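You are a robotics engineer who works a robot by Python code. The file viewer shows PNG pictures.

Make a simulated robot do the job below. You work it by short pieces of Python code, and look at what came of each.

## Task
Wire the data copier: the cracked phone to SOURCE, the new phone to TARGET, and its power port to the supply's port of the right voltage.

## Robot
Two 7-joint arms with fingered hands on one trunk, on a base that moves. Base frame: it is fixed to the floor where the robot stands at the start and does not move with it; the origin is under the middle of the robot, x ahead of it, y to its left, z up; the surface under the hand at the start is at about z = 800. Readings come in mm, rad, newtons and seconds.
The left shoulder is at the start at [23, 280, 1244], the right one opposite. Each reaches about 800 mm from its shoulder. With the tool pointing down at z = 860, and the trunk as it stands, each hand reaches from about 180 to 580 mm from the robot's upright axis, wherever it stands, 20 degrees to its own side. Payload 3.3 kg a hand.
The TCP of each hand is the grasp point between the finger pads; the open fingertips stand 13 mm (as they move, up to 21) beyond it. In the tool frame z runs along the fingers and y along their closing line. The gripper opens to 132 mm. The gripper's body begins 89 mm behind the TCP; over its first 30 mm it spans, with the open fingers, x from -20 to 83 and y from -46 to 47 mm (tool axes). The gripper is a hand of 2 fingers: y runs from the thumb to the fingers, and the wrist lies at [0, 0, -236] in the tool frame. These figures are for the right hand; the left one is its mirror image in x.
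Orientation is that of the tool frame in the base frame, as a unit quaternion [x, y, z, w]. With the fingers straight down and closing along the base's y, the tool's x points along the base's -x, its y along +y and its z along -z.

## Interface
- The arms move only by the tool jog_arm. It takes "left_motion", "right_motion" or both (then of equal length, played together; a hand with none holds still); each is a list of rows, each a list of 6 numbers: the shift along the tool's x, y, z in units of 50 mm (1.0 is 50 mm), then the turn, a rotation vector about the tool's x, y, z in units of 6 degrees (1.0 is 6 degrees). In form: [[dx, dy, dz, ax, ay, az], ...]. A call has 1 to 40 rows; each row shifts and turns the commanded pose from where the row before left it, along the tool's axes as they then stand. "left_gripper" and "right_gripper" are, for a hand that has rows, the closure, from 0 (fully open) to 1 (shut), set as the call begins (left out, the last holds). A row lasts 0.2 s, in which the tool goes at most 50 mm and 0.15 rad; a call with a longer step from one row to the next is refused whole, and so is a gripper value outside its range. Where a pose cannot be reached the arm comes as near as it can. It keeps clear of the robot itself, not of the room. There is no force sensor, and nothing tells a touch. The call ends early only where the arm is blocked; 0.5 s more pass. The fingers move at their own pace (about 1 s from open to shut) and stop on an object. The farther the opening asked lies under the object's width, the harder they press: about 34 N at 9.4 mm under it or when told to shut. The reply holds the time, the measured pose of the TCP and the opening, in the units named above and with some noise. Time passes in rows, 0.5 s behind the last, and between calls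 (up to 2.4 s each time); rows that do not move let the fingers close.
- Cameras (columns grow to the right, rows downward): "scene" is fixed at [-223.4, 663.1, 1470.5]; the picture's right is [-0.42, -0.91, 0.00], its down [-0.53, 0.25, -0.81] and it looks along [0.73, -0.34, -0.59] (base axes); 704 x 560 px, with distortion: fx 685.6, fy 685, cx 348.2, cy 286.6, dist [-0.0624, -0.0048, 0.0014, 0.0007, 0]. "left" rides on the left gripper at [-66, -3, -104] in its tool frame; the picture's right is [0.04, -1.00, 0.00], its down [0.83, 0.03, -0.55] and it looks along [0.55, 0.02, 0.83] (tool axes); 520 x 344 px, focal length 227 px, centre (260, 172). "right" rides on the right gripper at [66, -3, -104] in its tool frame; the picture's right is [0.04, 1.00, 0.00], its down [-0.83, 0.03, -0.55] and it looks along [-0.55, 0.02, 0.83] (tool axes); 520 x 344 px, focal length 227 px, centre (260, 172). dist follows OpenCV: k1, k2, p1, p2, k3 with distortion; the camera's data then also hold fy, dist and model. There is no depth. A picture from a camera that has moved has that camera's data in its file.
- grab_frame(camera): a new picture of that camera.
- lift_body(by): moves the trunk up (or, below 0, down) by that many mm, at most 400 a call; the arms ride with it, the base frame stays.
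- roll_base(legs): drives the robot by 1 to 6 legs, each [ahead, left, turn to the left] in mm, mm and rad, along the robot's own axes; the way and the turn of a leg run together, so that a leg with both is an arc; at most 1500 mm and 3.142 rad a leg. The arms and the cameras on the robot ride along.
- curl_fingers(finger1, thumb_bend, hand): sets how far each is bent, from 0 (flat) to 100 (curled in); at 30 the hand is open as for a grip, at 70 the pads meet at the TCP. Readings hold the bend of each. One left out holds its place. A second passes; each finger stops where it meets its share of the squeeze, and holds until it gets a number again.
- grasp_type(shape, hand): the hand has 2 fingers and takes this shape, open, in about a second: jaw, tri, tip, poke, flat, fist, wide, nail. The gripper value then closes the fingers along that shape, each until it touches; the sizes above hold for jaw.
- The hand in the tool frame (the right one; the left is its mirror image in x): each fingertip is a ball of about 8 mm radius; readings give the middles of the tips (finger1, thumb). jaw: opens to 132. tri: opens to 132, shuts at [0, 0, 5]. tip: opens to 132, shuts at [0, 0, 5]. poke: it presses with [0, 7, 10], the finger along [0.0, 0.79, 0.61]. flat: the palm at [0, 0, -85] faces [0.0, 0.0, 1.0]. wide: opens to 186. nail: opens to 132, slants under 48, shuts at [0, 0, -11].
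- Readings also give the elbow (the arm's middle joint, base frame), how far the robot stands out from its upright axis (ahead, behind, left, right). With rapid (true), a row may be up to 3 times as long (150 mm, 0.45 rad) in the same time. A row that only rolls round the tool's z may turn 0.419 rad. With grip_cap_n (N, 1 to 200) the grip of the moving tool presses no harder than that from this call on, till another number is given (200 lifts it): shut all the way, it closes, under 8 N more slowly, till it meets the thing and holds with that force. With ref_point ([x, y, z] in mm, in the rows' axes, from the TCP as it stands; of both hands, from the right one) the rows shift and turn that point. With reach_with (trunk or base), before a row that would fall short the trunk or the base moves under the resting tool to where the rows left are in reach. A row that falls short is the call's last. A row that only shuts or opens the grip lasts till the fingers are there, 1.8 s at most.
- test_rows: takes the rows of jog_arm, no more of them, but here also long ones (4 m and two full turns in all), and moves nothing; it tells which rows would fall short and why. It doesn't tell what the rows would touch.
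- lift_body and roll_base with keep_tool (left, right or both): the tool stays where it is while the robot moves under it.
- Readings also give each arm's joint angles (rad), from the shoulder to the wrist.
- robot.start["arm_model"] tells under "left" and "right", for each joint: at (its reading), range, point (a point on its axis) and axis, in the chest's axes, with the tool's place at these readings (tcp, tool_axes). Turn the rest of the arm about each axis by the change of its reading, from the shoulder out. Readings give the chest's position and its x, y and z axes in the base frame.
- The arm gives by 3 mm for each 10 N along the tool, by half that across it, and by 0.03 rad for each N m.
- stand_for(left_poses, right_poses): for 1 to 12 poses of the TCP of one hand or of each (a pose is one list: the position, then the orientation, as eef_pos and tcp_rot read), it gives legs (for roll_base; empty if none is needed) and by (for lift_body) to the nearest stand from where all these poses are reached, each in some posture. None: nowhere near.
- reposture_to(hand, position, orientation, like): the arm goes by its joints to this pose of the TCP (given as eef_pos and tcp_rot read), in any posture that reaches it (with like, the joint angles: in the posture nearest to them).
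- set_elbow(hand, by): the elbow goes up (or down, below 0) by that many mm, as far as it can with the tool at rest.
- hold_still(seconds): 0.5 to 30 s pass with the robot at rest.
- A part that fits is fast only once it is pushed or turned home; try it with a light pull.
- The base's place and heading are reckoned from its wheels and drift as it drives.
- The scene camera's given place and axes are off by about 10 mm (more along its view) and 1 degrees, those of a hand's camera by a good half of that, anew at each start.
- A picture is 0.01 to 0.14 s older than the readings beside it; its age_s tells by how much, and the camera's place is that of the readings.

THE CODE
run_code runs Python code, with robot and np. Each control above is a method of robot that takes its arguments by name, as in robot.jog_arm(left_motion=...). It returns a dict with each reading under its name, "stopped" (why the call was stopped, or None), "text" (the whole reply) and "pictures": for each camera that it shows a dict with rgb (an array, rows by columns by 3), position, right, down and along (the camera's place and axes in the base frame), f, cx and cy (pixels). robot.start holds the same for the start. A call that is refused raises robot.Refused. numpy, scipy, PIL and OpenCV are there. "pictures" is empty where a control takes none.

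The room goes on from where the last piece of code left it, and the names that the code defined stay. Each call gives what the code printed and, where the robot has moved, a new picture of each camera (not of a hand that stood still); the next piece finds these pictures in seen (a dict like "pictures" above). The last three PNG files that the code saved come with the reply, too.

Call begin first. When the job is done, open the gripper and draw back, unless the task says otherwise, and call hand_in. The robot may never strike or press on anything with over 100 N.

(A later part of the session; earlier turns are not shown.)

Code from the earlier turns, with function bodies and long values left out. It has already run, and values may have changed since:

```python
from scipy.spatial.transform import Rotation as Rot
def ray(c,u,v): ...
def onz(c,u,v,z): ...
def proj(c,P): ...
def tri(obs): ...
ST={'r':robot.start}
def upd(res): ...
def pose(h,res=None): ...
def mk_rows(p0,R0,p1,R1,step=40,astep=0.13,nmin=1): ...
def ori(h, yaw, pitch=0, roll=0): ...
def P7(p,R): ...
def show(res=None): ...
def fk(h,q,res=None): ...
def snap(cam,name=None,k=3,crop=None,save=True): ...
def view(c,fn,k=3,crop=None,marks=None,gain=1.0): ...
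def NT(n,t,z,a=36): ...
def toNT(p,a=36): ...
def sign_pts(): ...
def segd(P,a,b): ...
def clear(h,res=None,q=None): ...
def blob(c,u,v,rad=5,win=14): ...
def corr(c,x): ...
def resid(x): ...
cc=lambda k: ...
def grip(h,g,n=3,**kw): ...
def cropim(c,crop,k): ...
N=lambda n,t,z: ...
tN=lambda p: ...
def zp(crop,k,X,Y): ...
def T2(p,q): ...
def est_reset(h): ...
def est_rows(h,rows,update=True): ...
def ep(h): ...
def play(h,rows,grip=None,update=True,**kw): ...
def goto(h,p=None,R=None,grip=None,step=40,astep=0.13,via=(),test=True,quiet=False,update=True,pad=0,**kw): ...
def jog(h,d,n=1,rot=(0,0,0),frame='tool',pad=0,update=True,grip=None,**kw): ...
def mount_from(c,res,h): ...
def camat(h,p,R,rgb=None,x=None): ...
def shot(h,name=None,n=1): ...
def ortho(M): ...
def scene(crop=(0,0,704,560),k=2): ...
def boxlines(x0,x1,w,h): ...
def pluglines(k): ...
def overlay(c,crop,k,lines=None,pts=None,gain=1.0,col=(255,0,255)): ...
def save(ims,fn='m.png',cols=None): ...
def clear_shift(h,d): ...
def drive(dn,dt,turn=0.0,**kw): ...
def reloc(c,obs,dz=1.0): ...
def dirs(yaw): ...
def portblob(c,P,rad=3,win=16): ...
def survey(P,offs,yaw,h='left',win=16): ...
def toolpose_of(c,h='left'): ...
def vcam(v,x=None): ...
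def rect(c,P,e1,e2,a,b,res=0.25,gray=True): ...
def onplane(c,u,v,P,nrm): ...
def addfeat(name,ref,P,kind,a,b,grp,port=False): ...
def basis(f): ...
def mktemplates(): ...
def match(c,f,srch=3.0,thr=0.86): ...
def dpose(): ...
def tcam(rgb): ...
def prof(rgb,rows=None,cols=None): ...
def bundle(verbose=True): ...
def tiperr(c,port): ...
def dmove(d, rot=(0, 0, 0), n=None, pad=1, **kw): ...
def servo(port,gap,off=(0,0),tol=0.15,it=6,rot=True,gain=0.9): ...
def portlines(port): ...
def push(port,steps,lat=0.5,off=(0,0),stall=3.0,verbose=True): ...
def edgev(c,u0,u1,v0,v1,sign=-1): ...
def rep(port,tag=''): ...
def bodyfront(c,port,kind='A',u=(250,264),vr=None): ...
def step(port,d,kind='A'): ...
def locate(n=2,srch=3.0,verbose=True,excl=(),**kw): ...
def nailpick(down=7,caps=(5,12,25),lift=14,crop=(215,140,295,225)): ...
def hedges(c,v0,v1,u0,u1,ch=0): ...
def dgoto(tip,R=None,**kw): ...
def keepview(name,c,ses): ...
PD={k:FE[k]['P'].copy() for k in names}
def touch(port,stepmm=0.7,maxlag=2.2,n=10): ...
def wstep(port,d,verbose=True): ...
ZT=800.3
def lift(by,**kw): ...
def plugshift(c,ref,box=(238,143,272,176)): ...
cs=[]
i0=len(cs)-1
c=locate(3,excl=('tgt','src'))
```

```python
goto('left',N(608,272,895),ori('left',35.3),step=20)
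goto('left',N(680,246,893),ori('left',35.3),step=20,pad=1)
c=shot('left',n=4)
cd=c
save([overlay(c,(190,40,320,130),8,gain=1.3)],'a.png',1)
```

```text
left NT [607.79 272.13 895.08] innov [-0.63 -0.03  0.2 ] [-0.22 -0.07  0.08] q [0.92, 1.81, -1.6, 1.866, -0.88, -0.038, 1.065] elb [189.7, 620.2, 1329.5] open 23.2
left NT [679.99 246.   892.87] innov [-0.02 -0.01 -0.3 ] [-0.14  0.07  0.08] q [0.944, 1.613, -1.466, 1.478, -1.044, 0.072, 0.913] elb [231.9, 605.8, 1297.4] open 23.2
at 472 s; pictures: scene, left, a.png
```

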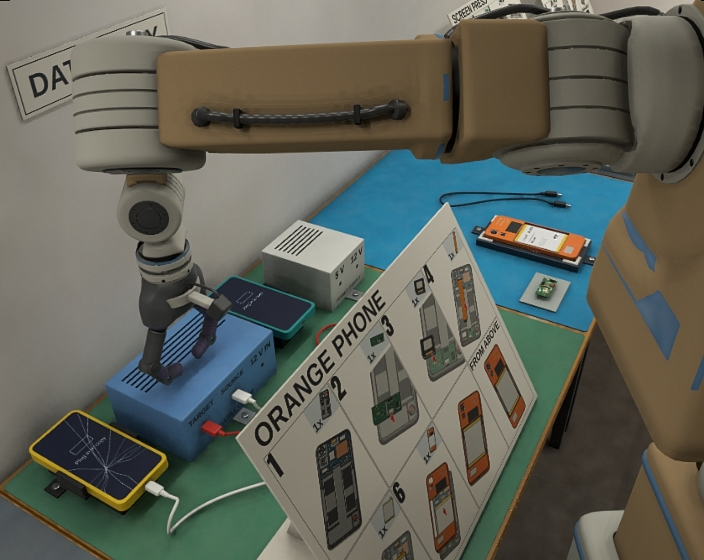

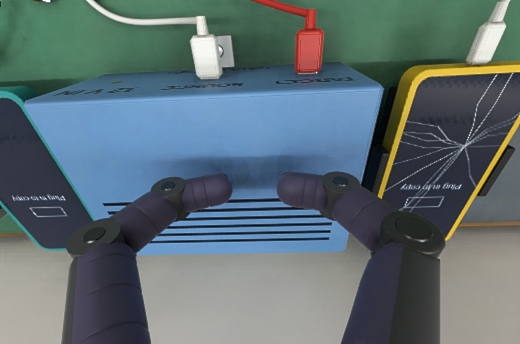

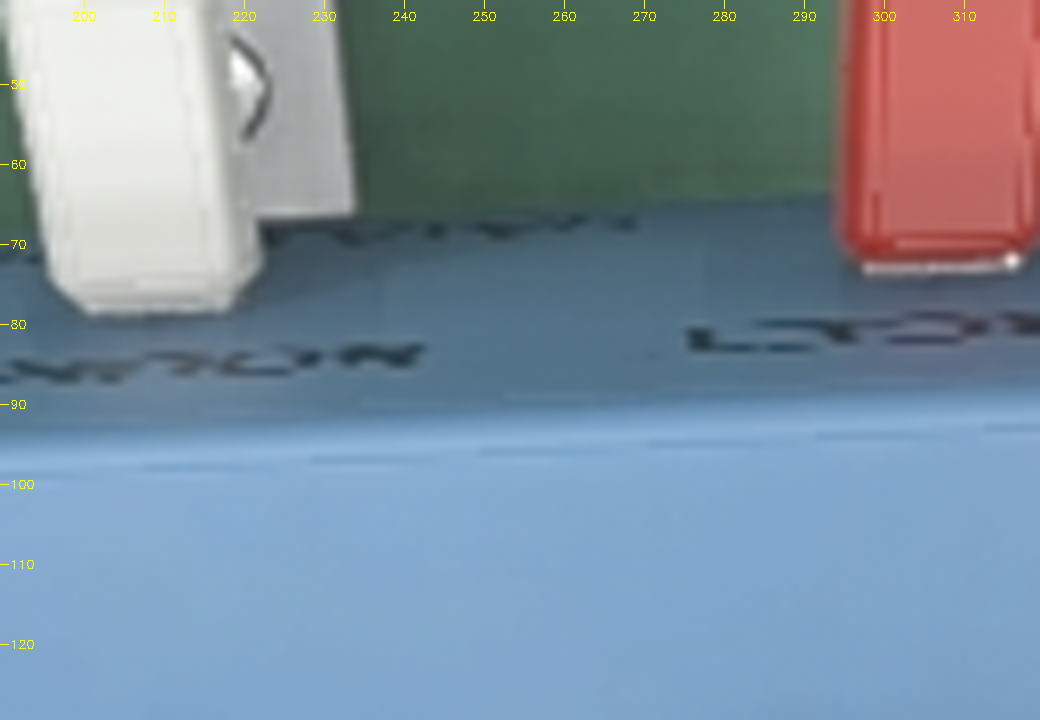

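```python
im=c['rgb'].astype(float)
for nm,u in (('white',209),('red',307)):
    print(nm,[(v,*np.round(im[v,u-3:u+4].mean(0)).astype(int)) for v in range(67,82)])
save([overlay(c,(180,0,340,100),6.5,gain=1.0)],'a.png',1)
for u,v in ((209,94.2),(307,90.2)):print('edge',tN(onz(c,u,v,876.5)))
```

```text
white [(67, np.int64(210), np.int64(212), np.int64(205)), (68, np.int64(209), np.int64(210), np.int64(204)), (69, np.int64(208), np.int64(210), np.int64(203)), (70, np.int64(209), np.int64(210), np.int64(204)), (71, np.int64(210), np.int64(211), np.int64(205)), (72, np.int64(206), np.int64(207), np.int64(201)), (73, np.int64(204), np.int64(206), np.int64(200)), (74, np.int64(192), np.int64(193), np.int64(187)), (75, np.int64(194), np.int64(195), np.int64(190)), (76, np.int64(172), np.int64(173), np.int64(170)), (77, np.int64(144), np.int64(148), np.int64(146)), (78, np.int64(142), np.int64(148), np.int64(151)), (79, np.int64(68), np.int64(79), np.int64(88)), (80, np.int64(56), np.int64(72), np.int64(87)), (81, np.int64(66), np.int64(85), np.int64(103))]
red [(67, np.int64(169), np.int64(78), np.int64(73)), (68, np.int64(170), np.int64(77), np.int64(72)), (69, np.int64(144), np.int64(51), np.int64(47)), (70, np.int64(161), np.int64(72), np.int64(68)), (71, np.int64(117), np.int64(42), np.int64(39)), (72, np.int64(103), np.int64(54), np.int64(54)), (73, np.int64(139), np.int64(121), np.int64(125)), (74, np.int64(65), np.int64(66), np.int64(76)), (75, np.int64(48), np.int64(57), np.int64(73)), (76, np.int64(57), np.int64(66), np.int64(85)), (77, np.int64(62), np.int64(71), np.int64(90)), (78, np.int64(69), np.int64(76), np.int64(94)), (79, np.int64(47), np.int64(51), np.int64(69)), (80, np.int64(69), np.int64(74), np.int64(92)), (81, np.int64(76), np.int64(81), np.int64(100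))]
edge [639.19 223.89 876.5 ]
edge [638.82 274.01 876.5 ]
at 472 s; pictures: a.png
```

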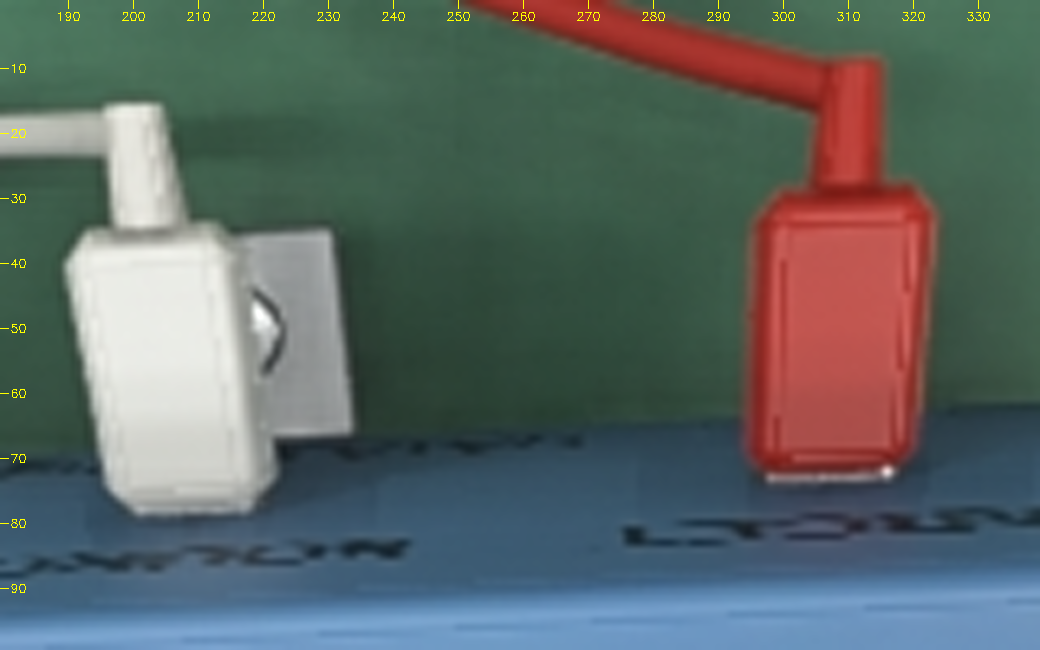

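```python
for nm,pp in (('white',[(209,78.5,843),(203,34.5,841),(200.3,15.5,841)]),('red',[(307,73.5,843),(309.5,28.5,841),(311.3,8.5,841)])):
    print(nm,[tN(onz(c,*p))[0].round(2) for p in pp])
goto('left',N(610,200,920),ori('left',35.3),via=[(N(660,240,915),None)],step=25)
drive(0,-200)
goto('left',N(600,70,880),ori('left',35.3),step=25,pad=1)
c=shot('left','rc',2);view(c,'a.png',2)
```

```text
white [np.float64(638.07), np.float64(614.15), np.float64(604.98)]
red [np.float64(637.19), np.float64(613.41), np.float64(604.07)]
left NT [610.55 200.67 919.72] innov [ 0.13  1.88 -0.6 ] [ 0.14 -0.07  0.23] q [0.977, 1.667, -1.393, 1.899, -1.152, -0.084, 1.246] elb [222.4, 609.5, 1314.8] open 23.2
base [  32.51 -107.07] -23.72045271841608 left [610.24  -1.14 919.3 ] {'upper': 163, 'fore': 156, 'wrist': 124, 'hand': 99, 'cam': 64}
left NT [600.03  70.87 879.42] innov [-0.83  1.26 -1.  ] [0.   0.   0.08] q [0.84, 1.787, -1.6, 1.873, -0.805, -0.065, 1.084] elb [311.0, 453.4, 1328.4] open 23.2
at 477 s; pictures: scene, right, left, a.png
```

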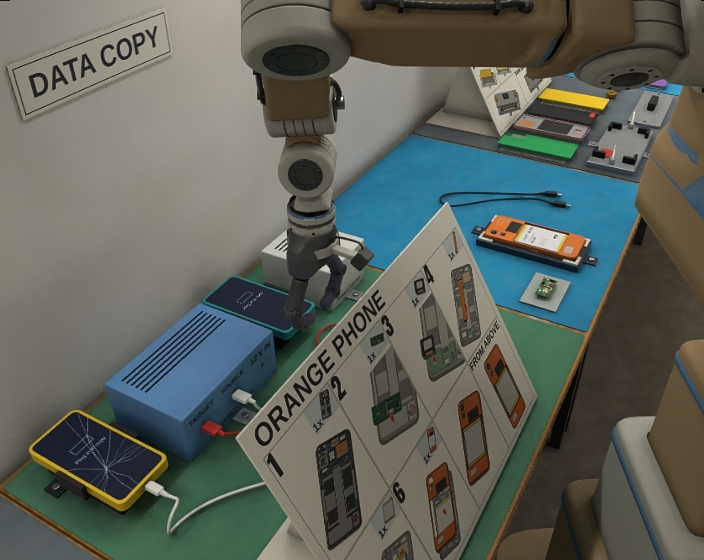

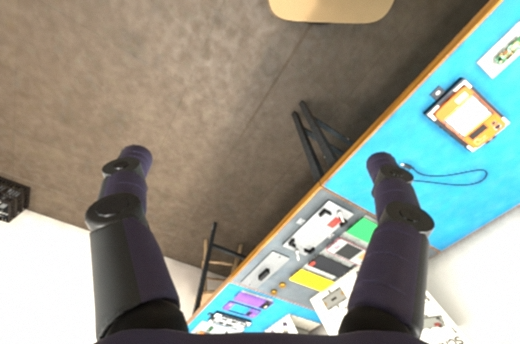

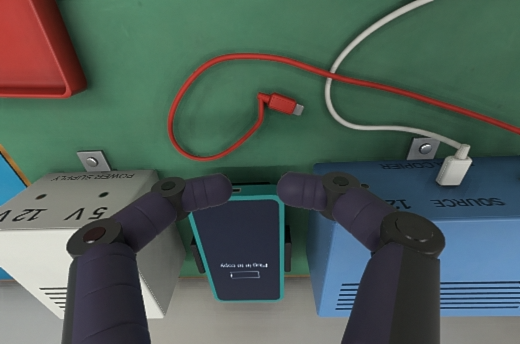

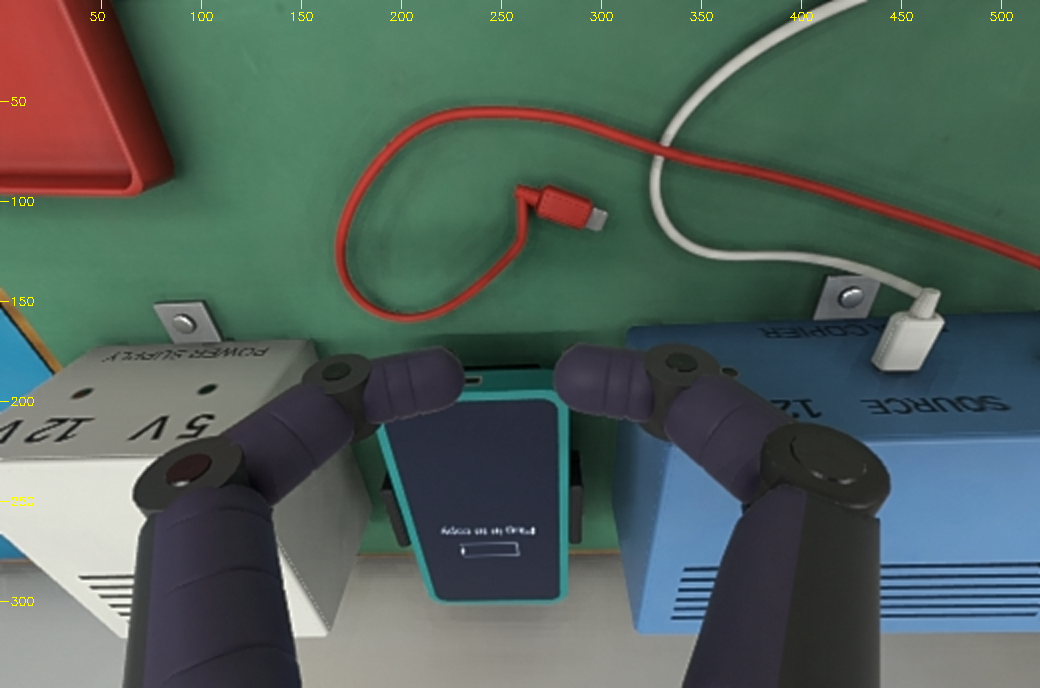

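```python
tc=tcam(None)
def onx(u,v,x):
    a=onz(tc,u,v,0);b=onz(tc,u,v,-50);return a+(b-a)*(x-a[0])/(b[0]-a[0])
for nm,u,v in (('dipL',168,185),('pipL',93,234),('pipL out',66,243),('dipR',340,181),('pipR',414,230),('pipR out',444,238)):
    print(nm,onx(u,v,-10).round(1),onx(u,v,-12).round(1))
F=onz(c,294,106.5,ZT+6);B=onz(c,268.5,99,ZT+6);Tp=onz(c,302,110,ZT+4.3)
print(tN(F),tN(B),tN(Tp),np.degrees(np.arctan2(*(Tp-B)[1::-1])))
for nm,u,v,z in (('cord',260,56,803),('cord',290,62,804),('cord',331,75,806),('white',327,90,802),('kink',260,120,802),('tealR',281,195,846),('tealL',190,197,846),('copier corner',314,163,800)):print(nm,tN(onz(c,u,v,z)))
save([overlay(c,(230,40,340,140),9)],'a.png',1)
```

```text
dipL [-10.   38.8 -19.7] [-12.   37.3 -22.4]
pipL [-10.   55.9 -48.2] [-12.   53.9 -50. ]
pipL out [-10.   63.  -52.1] [-12.   60.7 -53.8]
dipR [-10.  -39.6 -19.4] [-12.  -38.5 -22.1]
pipR [-10.  -56.6 -48.4] [-12.  -55.  -50.2]
pipR out [-10.  -64.3 -51.9] [-12.  -62.4 -53.6]
[585.34  99.81 806.3 ] [578.93  80.08 806.3 ] [588.89 106.47 804.6 ] 104.61734953810526
cord [549.56  74.55 803.  ]
cord [554.    95.75 804.  ]
cord [563.28 125.4  806.  ]
white [574.77 124.9  802.  ]
kink [597.14  72.87 802.  ]
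tealR [641.1  88.1 846. ]
tealL [641.45  17.22 846.  ]
copier corner [641.3  121.74 800.  ]
at 477 s; pictures: a.png
```

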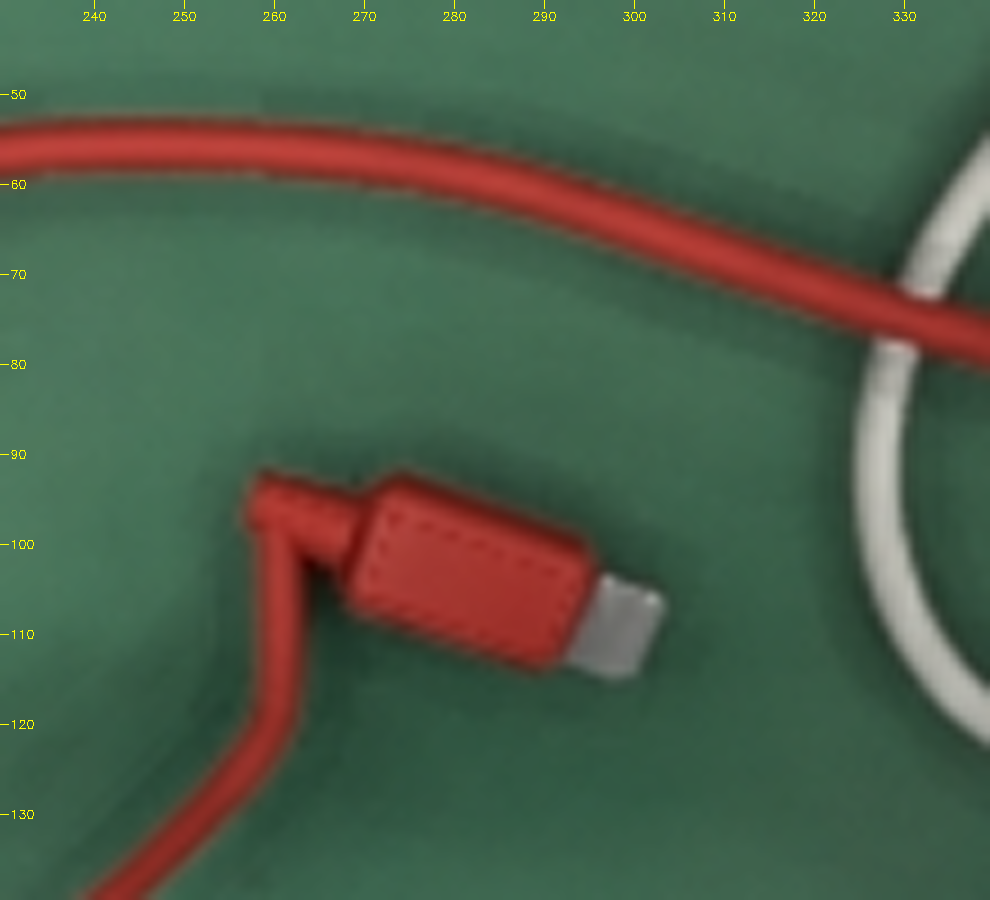

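```python
e=(Tp-B);e[2]=0;e/=np.linalg.norm(e);azC=np.degrees(np.arctan2(e[1],e[0]))
upd(robot.grasp_type(shape='jaw',hand='left'));grip('left',0.83,3)
G=F-7*e
goto('left',np.r_[G[:2],838],ori('left',azC),via=[(np.r_[G[:2],880],ori('left',azC))],step=15,pad=1)
print(clear('left'))
c=shot('left','rc',2);view(c,'a.png',2);save([overlay(c,(205,105,305,205),8,pts=[F,B,Tp])],'b.png',1)
```

```text
grip 0.83 open 21.5 [[0.3, 18.9, 5.0], [0.3, -20.4, 5.1]] [63.0, 63.0]
left NT [582.95  92.66 839.27] innov [ 0.59 -0.63  1.8 ] [-0.02  0.16 -0.33] q [0.904, 1.726, -1.887, 1.812, -0.59, -0.105, 2.243] elb [319.8, 455.6, 1311.7] open 21.9
{'upper': 169, 'fore': 88, 'wrist': 77, 'hand': 74, 'cam': 120}
at 484 s; pictures: scene, left, a.png, b.png
```

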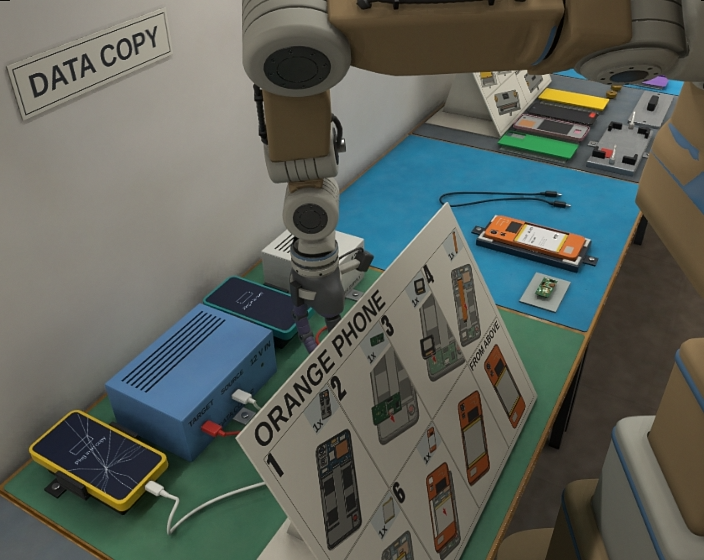

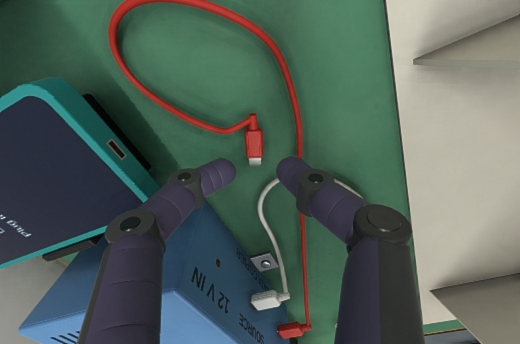

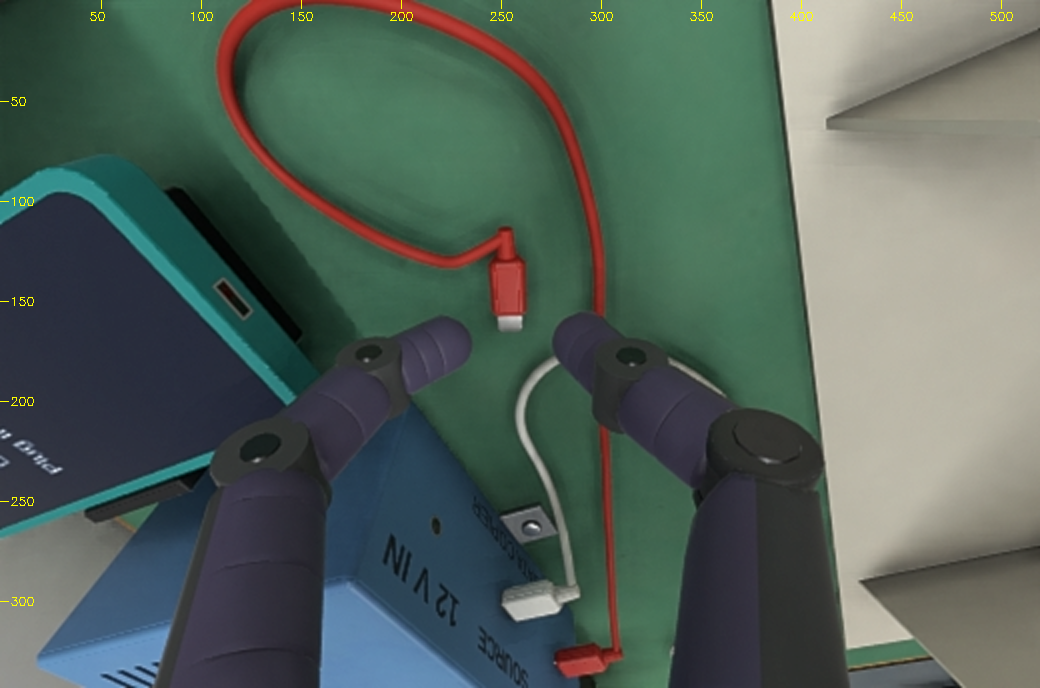

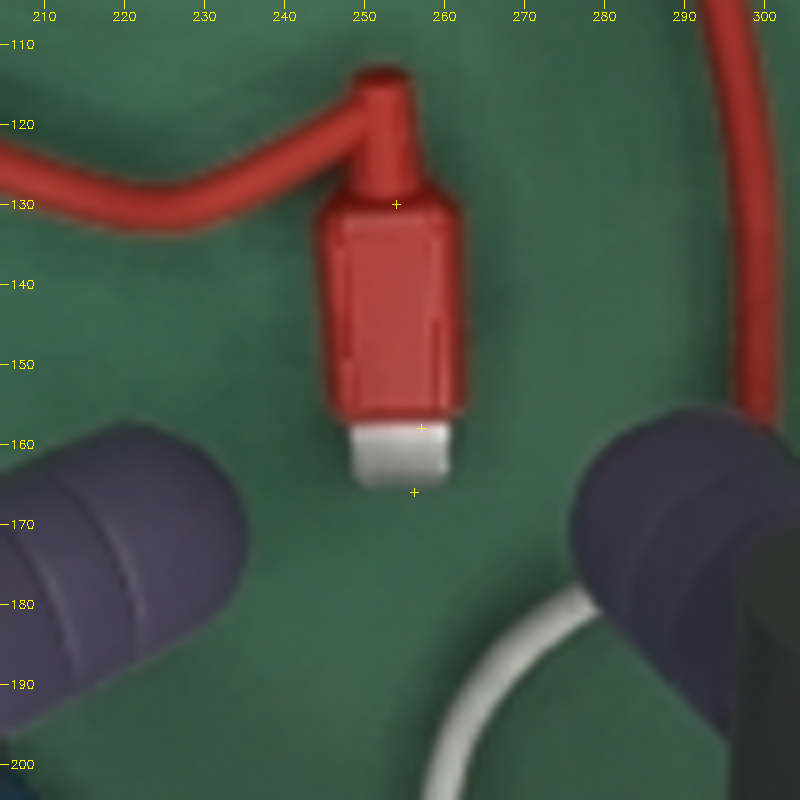

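```python
F=onz(c,254.2,157,ZT+6.3);G=F-6.5*e
goto('left',np.r_[G[:2],820],ori('left',azC),step=10,pad=1)
goto('left',np.r_[G[:2],813.8],ori('left',azC),step=4,pad=1)
T=[overlay(shot('left'),(195,110,335,220),3.6)]
grip('left',1.0,8,grip_cap_n=3)
T.append(overlay(shot('left'),(195,110,335,220),3.6))
jog('left',N(-11,-2,0),4,frame='base',pad=1)
T.append(overlay(shot('left'),(195,110,335,220),3.6))
jog('left',N(-11,-2,0),4,frame='base',pad=1)
T.append(overlay(shot('left'),(195,110,335,220),3.6))
print(tN(ep('left')[0]),ST['r']['left_opening'],clear('left'))
save(T,'a.png',2)
```

```text
left NT [584.27  92.18 819.79] innov [-0.66  0.08 -0.5 ] [0.07 0.09 0.08] q [0.878, 1.663, -1.927, 1.749, -0.518, -0.096, 2.257] elb [327.6, 448.3, 1297.9] open 21.9
left NT [584.57  92.25 814.01] innov [-0.26  0.88  0.7 ] [ 0.09 -0.07  0.08] q [0.867, 1.646, -1.937, 1.731, -0.496, -0.094, 2.26] elb [331.5, 446.9, 1301.9] open 22.0
grip 1.0 open 7.0 [[0.4, 14.2, 6.1], [-0.1, -10.9, 4.3]] [66.0, 69.0]
[562.78  87.95 814.63] 7.0 {'upper': 159, 'fore': 63, 'wrist': 60, 'hand': 57, 'cam': 116}
at 489 s; pictures: scene, left, a.png
```

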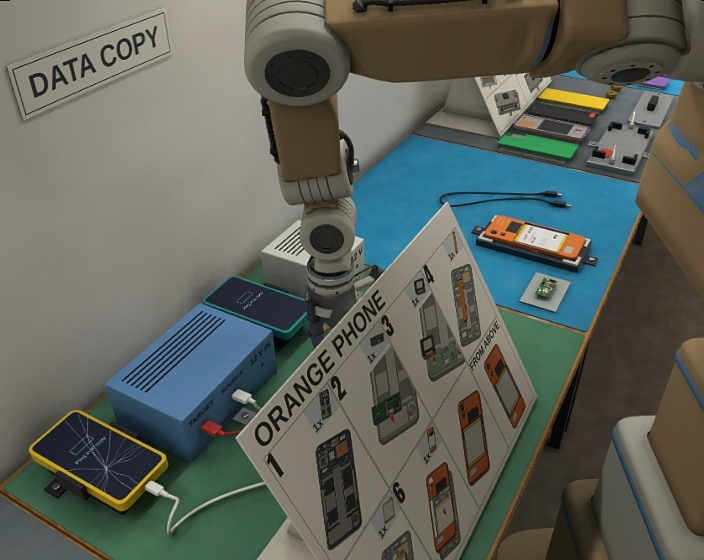

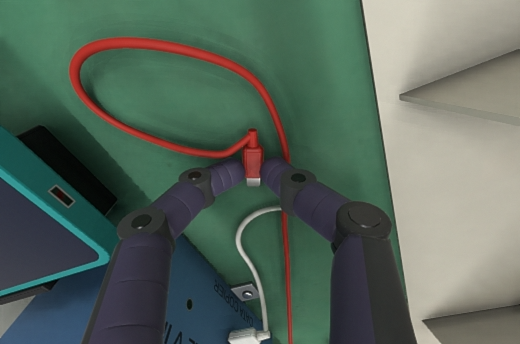

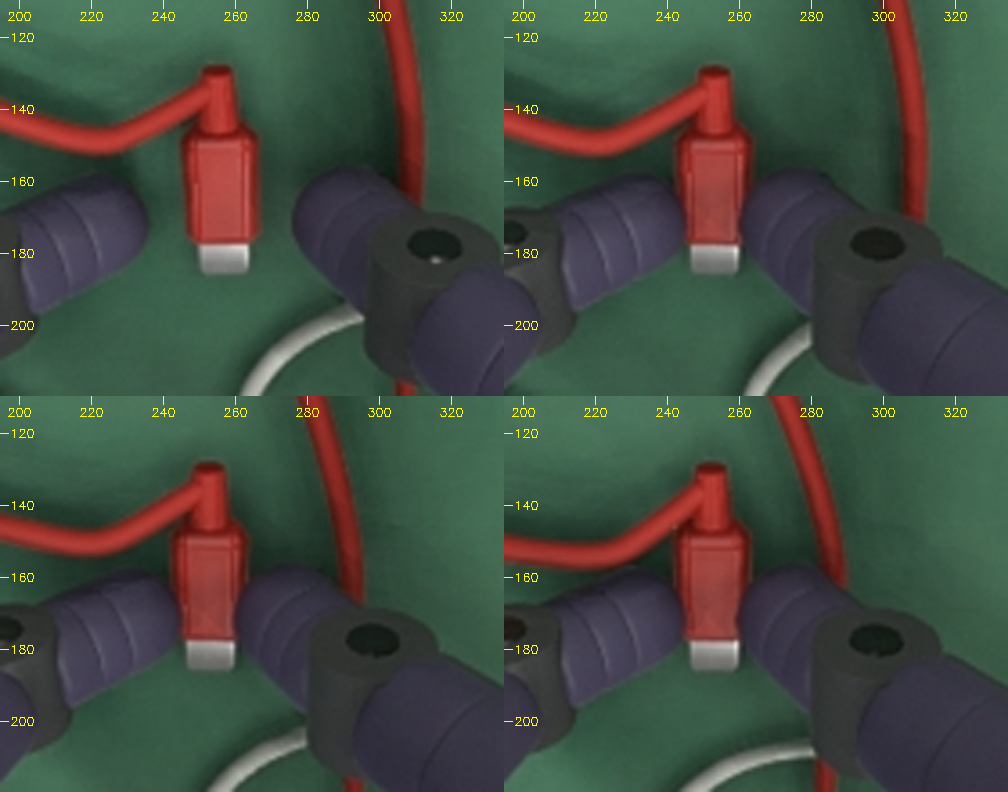

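```python
p,R=ep('left');piv=p+R.apply([-15,0,0]);Rz=Rot.from_euler('z',20,degrees=True)
goto('left',piv+Rz.apply(p-piv),Rz*R,step=2,astep=0.06,pad=1)
T=[overlay(shot('left'),(185,110,345,220),3.2)]
grip('left',0.83,5,grip_cap_n=3)
T.append(overlay(shot('left'),(185,110,345,220),3.2))
grip('left',0.68,5,grip_cap_n=3)
T.append(overlay(shot('left'),(185,110,345,220),3.2))
jog('left',[0,0,-25],3,pad=1)
c=shot('left','rc',2);T.append(overlay(c,(185,90,345,200),3.2))
save(T,'a.png',2)
```

```text
left NT [557.26  88.54 814.72] innov [-0.45 -2.12  0.37] [-0.17 -0.18 -0.36] q [0.838, 1.663, -1.955, 1.843, -0.45, -0.185, 2.632] elb [328.5, 450.2, 1298.6] open 7.0
grip 0.83 open 23.0 [[0.6, 19.4, 4.7], [-0.7, -18.9, 4.1]] [63.0, 63.0]
grip 0.68 open 42.6 [[-0.2, 28.9, 5.0], [0.1, -29.0, 4.2]] [58.0, 57.0]
at 496 s; pictures: scene, left, a.png
```

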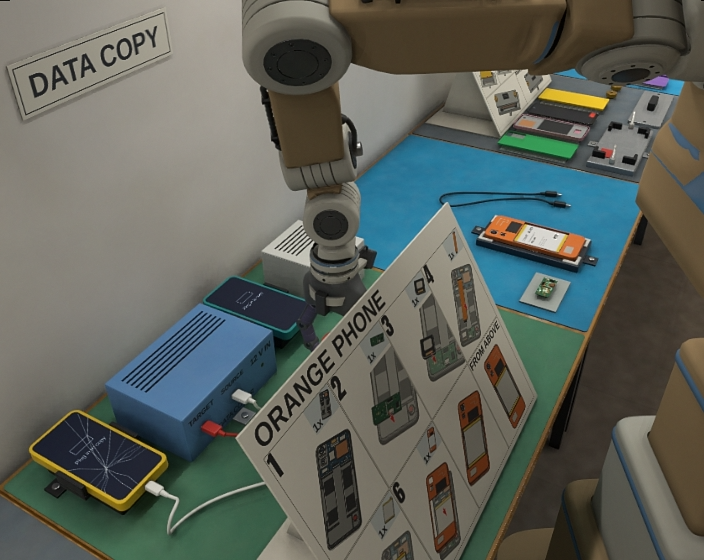

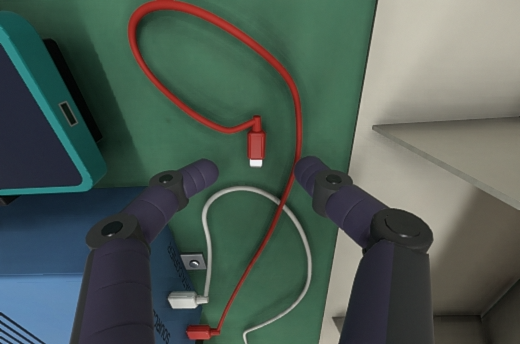

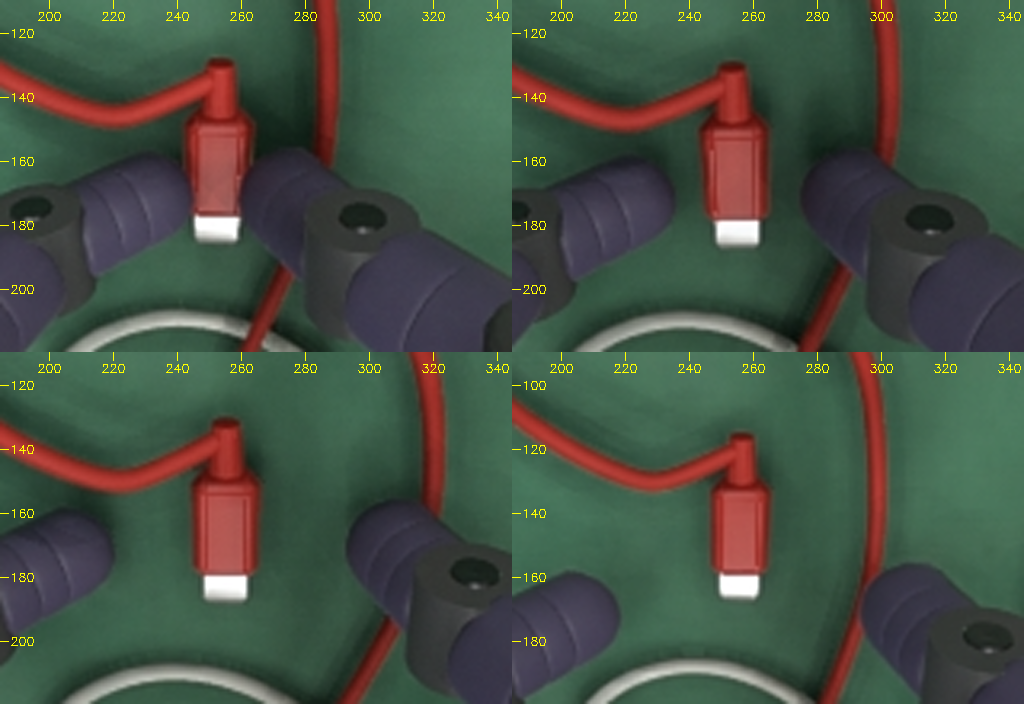

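```python
upd(robot.grasp_type(shape='nail',hand='left'));grip('left',0.85,4,grip_cap_n=25)
F=onz(c,255.6,159,ZT+6.3);B=onz(c,256.2,133.5,ZT+6.3);Tp=onz(c,255.6,166.3,ZT+4.4)
e=(Tp-B);e[2]=0;e/=np.linalg.norm(e);azC=np.degrees(np.arctan2(e[1],e[0]));print(tN(F),azC)
G=F-11*e
goto('left',np.r_[G[:2],812],ori('left',azC),step=10,pad=2)
print(clear('left'))
c=shot('left','rc',3);save([overlay(c,(195,125,320,230),8,pts=[F,B,Tp])],'a.png',1)
```

```text
grip 0.85 open 18.6 [[-0.3, 17.2, -10.8], [-0.4, -18.7, -11.1]] [70.0, 53.0]
[558.05  96.8  806.6 ] 120.91211182917704
left NT [557.11  86.05 811.96] innov [-0.96  0.56 -0.2 ] [-0.14  0.21 -0.15] q [0.82, 1.646, -1.939, 1.833, -0.456, -0.18, 2.576] elb [332.7, 446.8, 1301.1] open 18.6
{'upper': 158, 'fore': 58, 'wrist': 54, 'hand': 52, 'cam': 128}
at 501 s; pictures: scene, left, a.png
```

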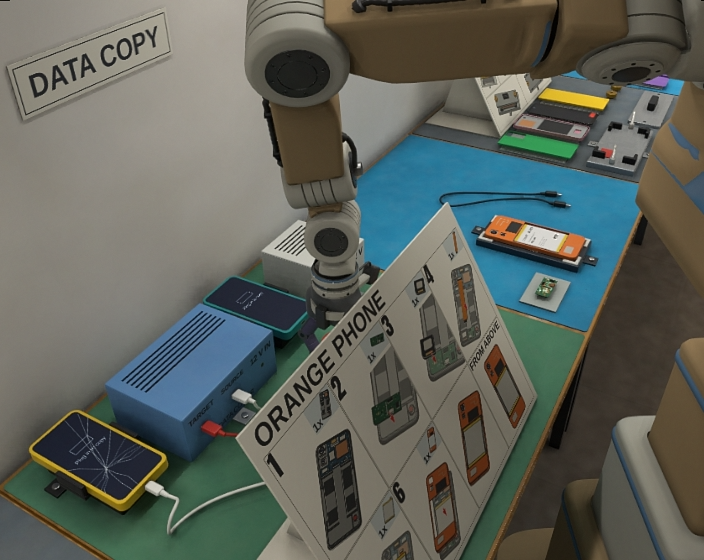

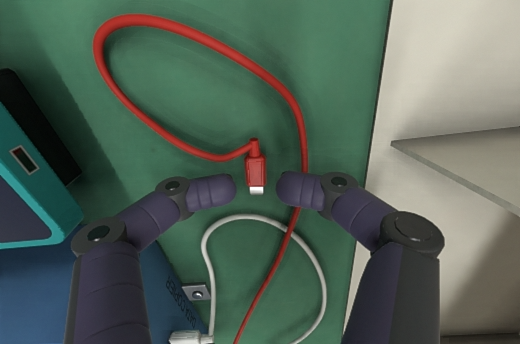

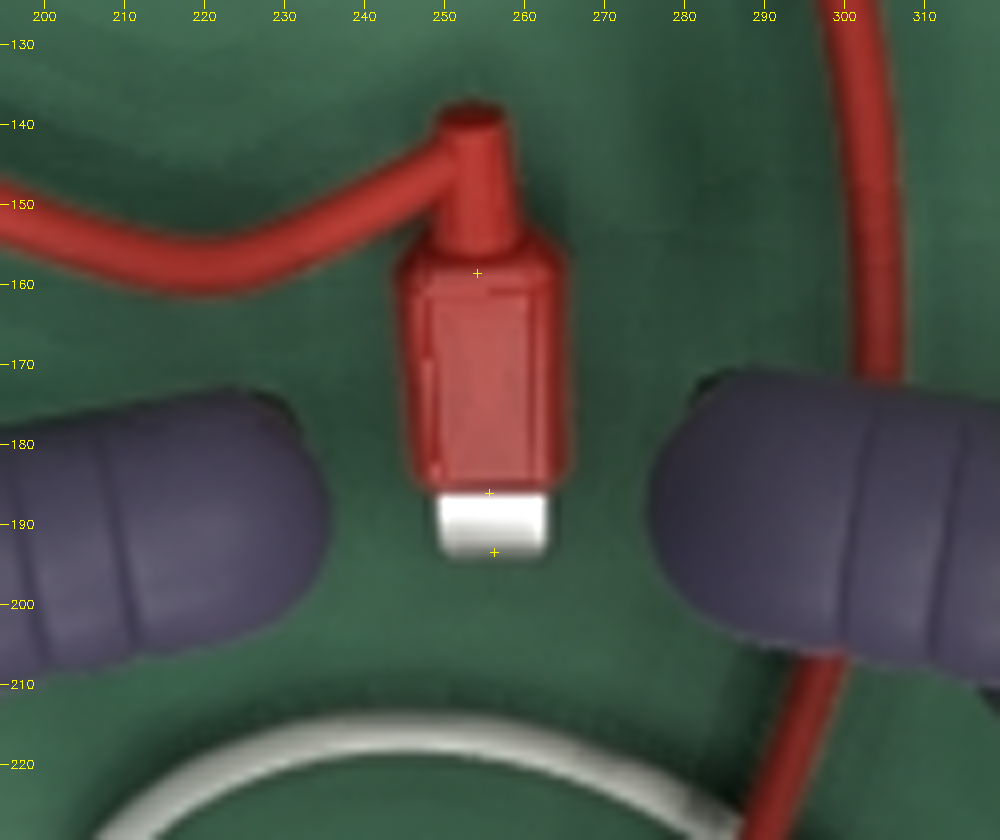

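```python
goto('left',np.r_[G[:2],803],ori('left',azC),step=5,pad=2)
cC=nailpick(crop=(205,140,315,225))
```

```text
left NT [557.01  85.85 802.85] innov [-0.96 -0.54 -0.8 ] [-0.1   0.06 -0.15] q [0.805, 1.614, -1.953, 1.803, -0.424, -0.178, 2.581] elb [338.0, 442.4, 1290.6] open 18.6
[404.98 391.94 795.85] [404.5, 392.7, 796.1]
grip 1.0 open 10.1 [[0.1, 11.3, -12.2], [0.4, -13.8, -11.9]] [73.0, 56.0]
grip 1.0 open 7.6 [[0.3, 11.2, -11.3], [0.4, -13.0, -11.3]] [73.0, 57.0]
grip 1.0 open 6.5 [[0.3, 11.2, -11.3], [0.4, -13.0, -11.3]] [73.0, 58.0]
z on mat [404.8, 393.2, 797.0]
6.5 [[0.3, 11.2, -11.3], [0.4, -13.0, -11.3]]
at 508 s; pictures: scene, left
```

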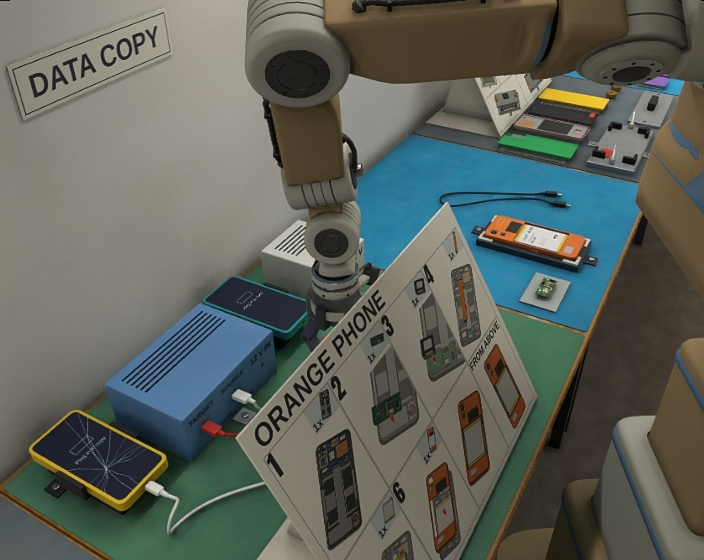

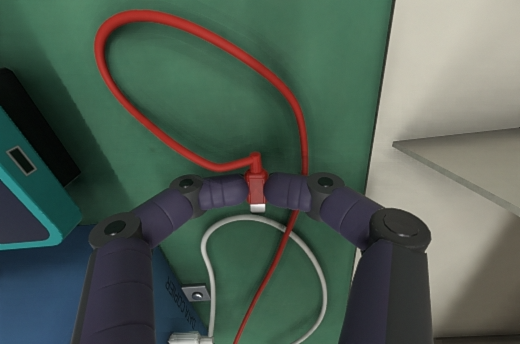

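```python
im=cC['rgb'].astype(float)
print(np.round(im[206:210,246:270,1].mean(0),0))
print([(v,int(im[v,254:262,1].mean())) for v in range(200,217)])
save([overlay(cC,(220,140,295,225),11)],'a.png',1)
```

```text
[ 75.  74.  70.  72. 124. 180. 178. 180. 182. 189. 192. 193. 195. 197. 198. 200. 202. 208. 204. 103.  70.  78.  79.  78.]
[(200, 82), (201, 83), (202, 80), (203, 87), (204, 208), (205, 252), (206, 227), (207, 198), (208, 179), (209, 167), (210, 157), (211, 131), (212, 71), (213, 31), (214, 39), (215, 77), (216, 105)]
at 508 s; pictures: a.png
```

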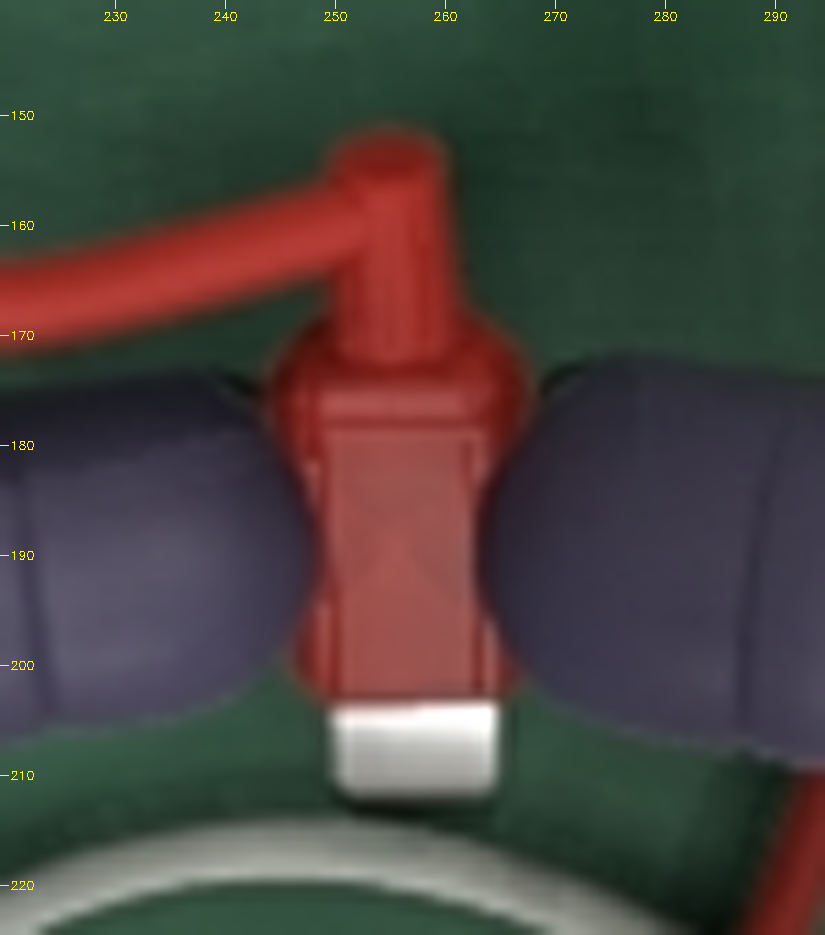

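```python
q=onz(tcam(None),257.4,211.7,-6.45-0.7);q[2]=-6.45;print(q)
HELD=dict(q=q,Rg=ori('left',0),kind='C',ref=cC,box=(247,150,266,203),ch='red')
goto('left',N(575,66,850),ori('left',80),via=[(N(560,84,840),None)],step=10,astep=0.08)
goto('left',N(590,52,845),ori('left',35.3),step=10,astep=0.08,pad=1)
c=locate(3,srch=6.5);print(PD['teal'],tiperr(c,'teal'),plugshift(c,cC,HELD['box']),c['feats'],clear('left'))
save([overlay(c,(150,130,370,290),4.6,lines=portlines('teal'),gain=1.3)],'a.png',1)
```

```text
[19.56 -0.86 -6.45]
left NT [575.15  66.33 849.06] innov [-0.14  0.77 -2.  ] [0.   0.   0.18] q [0.82, 1.71, -1.73, 1.888, -0.663, -0.161, 1.902] elb [326.5, 450.5, 1316.0] open 6.5
left NT [589.7   52.03 845.11] innov [-0.47 -0.28  0.2 ] [-0.14  0.07  0.34] q [0.782, 1.658, -1.644, 1.819, -0.709, -0.122, 1.129] elb [336.7, 445.6, 1305.3] open 6.4
loc 9 rms 0.12 corr [-0.23  1.66 -0.14  0.1   0.47  0.18] sd [0.06 0.07 0.1 ]
[647.61  45.16 840.7 ] [-31.56   3.55  11.7 ] (array([-0.17,  0.5 ]), 0.86) ['CO', 'IER', '12', 'teal', 'tealcl', 'tealcr', 'tealplug', 'tealcopy', 'v12'] {'upper': 163, 'fore': 100, 'wrist': 86, 'hand': 83, 'cam': 86}
at 513 s; pictures: scene, left, a.png
```

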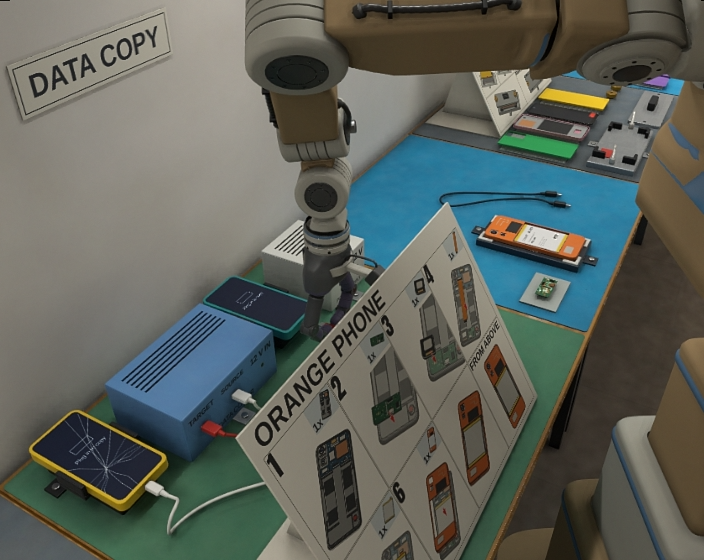

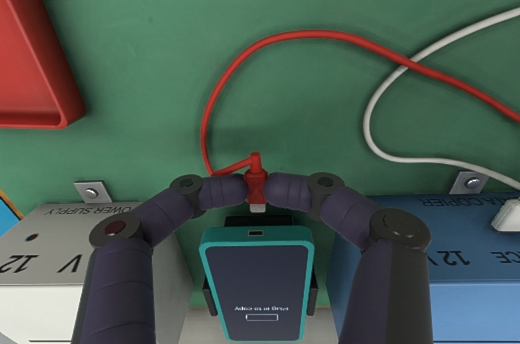

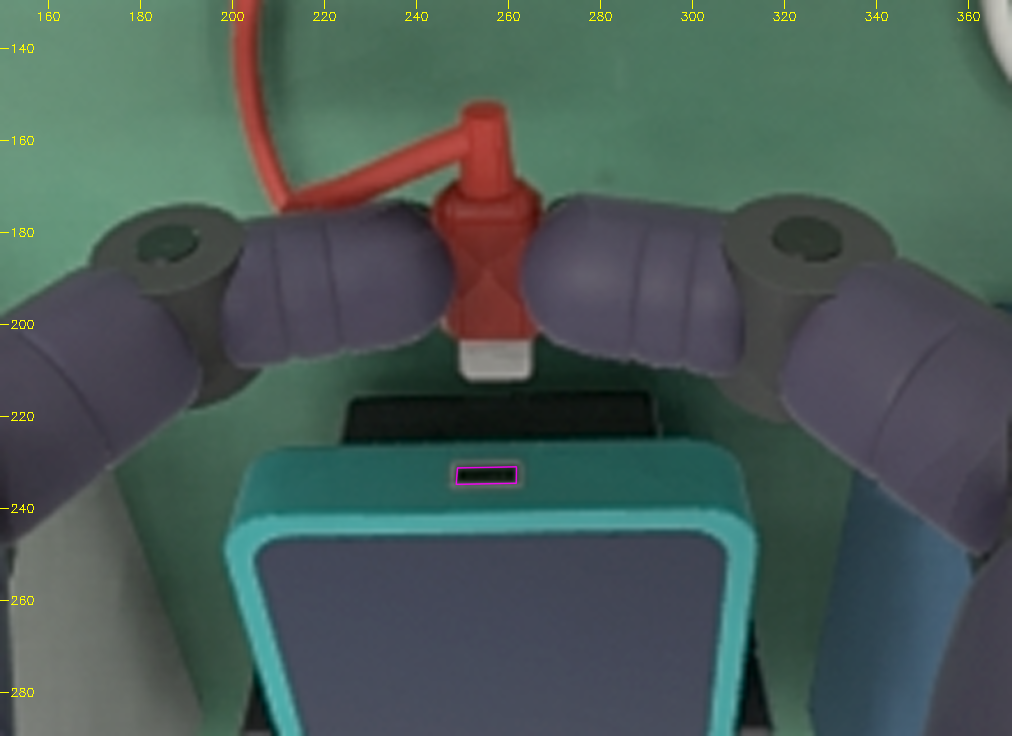

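```python
dgoto(PD['teal']+[-12,0,0],step=10,pad=1)
c=locate(3);print(tiperr(c,'teal'),plugshift(c,cC,HELD['box']),c['feats'])
im=c['rgb'].astype(float)
print(np.round(im[206:210,246:270,0].mean(0),0))
print([(v,int(im[v,254:262,0].mean()),int(im[v,254:262,1].mean())) for v in range(200,217)])
save([overlay(c,(195,145,320,265),8,lines=portlines('teal'),gain=1.2)],'a.png',1)
```

```text
left NT [609.37  48.71 833.64] innov [-0.12  0.35  0.73] [ 0.01 -0.04 -0.39] q [0.78, 1.599, -1.637, 1.705, -0.712, -0.084, 1.101] elb [347.6, 440.1, 1293.6] open 6.4
loc 9 rms 0.15 corr [-0.97 -0.05  0.39  0.16 -0.16 -0.33] sd [0.11 0.06 0.11]
[-12.95  -0.09   0.72] (array([-0.17,  0.33]), 0.86) ['CO', 'IER', 'V', 'pin', 'teal', 'tealcl', 'tealcr', 'tealplug', 'tealcopy']
[  7.   7.   5.  34.  98. 110. 105. 107. 108. 109. 108. 106. 106. 105. 103. 102. 103. 107. 110.  59.  12.   5.   6.   6.]
[(200, 96, 30), (201, 95, 31), (202, 90, 31), (203, 85, 39), (204, 108, 83), (205, 104, 95), (206, 103, 101), (207, 104, 104), (208, 108, 108), (209, 107, 108), (210, 109, 109), (211, 108, 109), (212, 54, 56), (213, 7, 10), (214, 3, 6), (215, 5, 9), (216, 4, 9)]
at 514 s; pictures: scene, left, a.png
```

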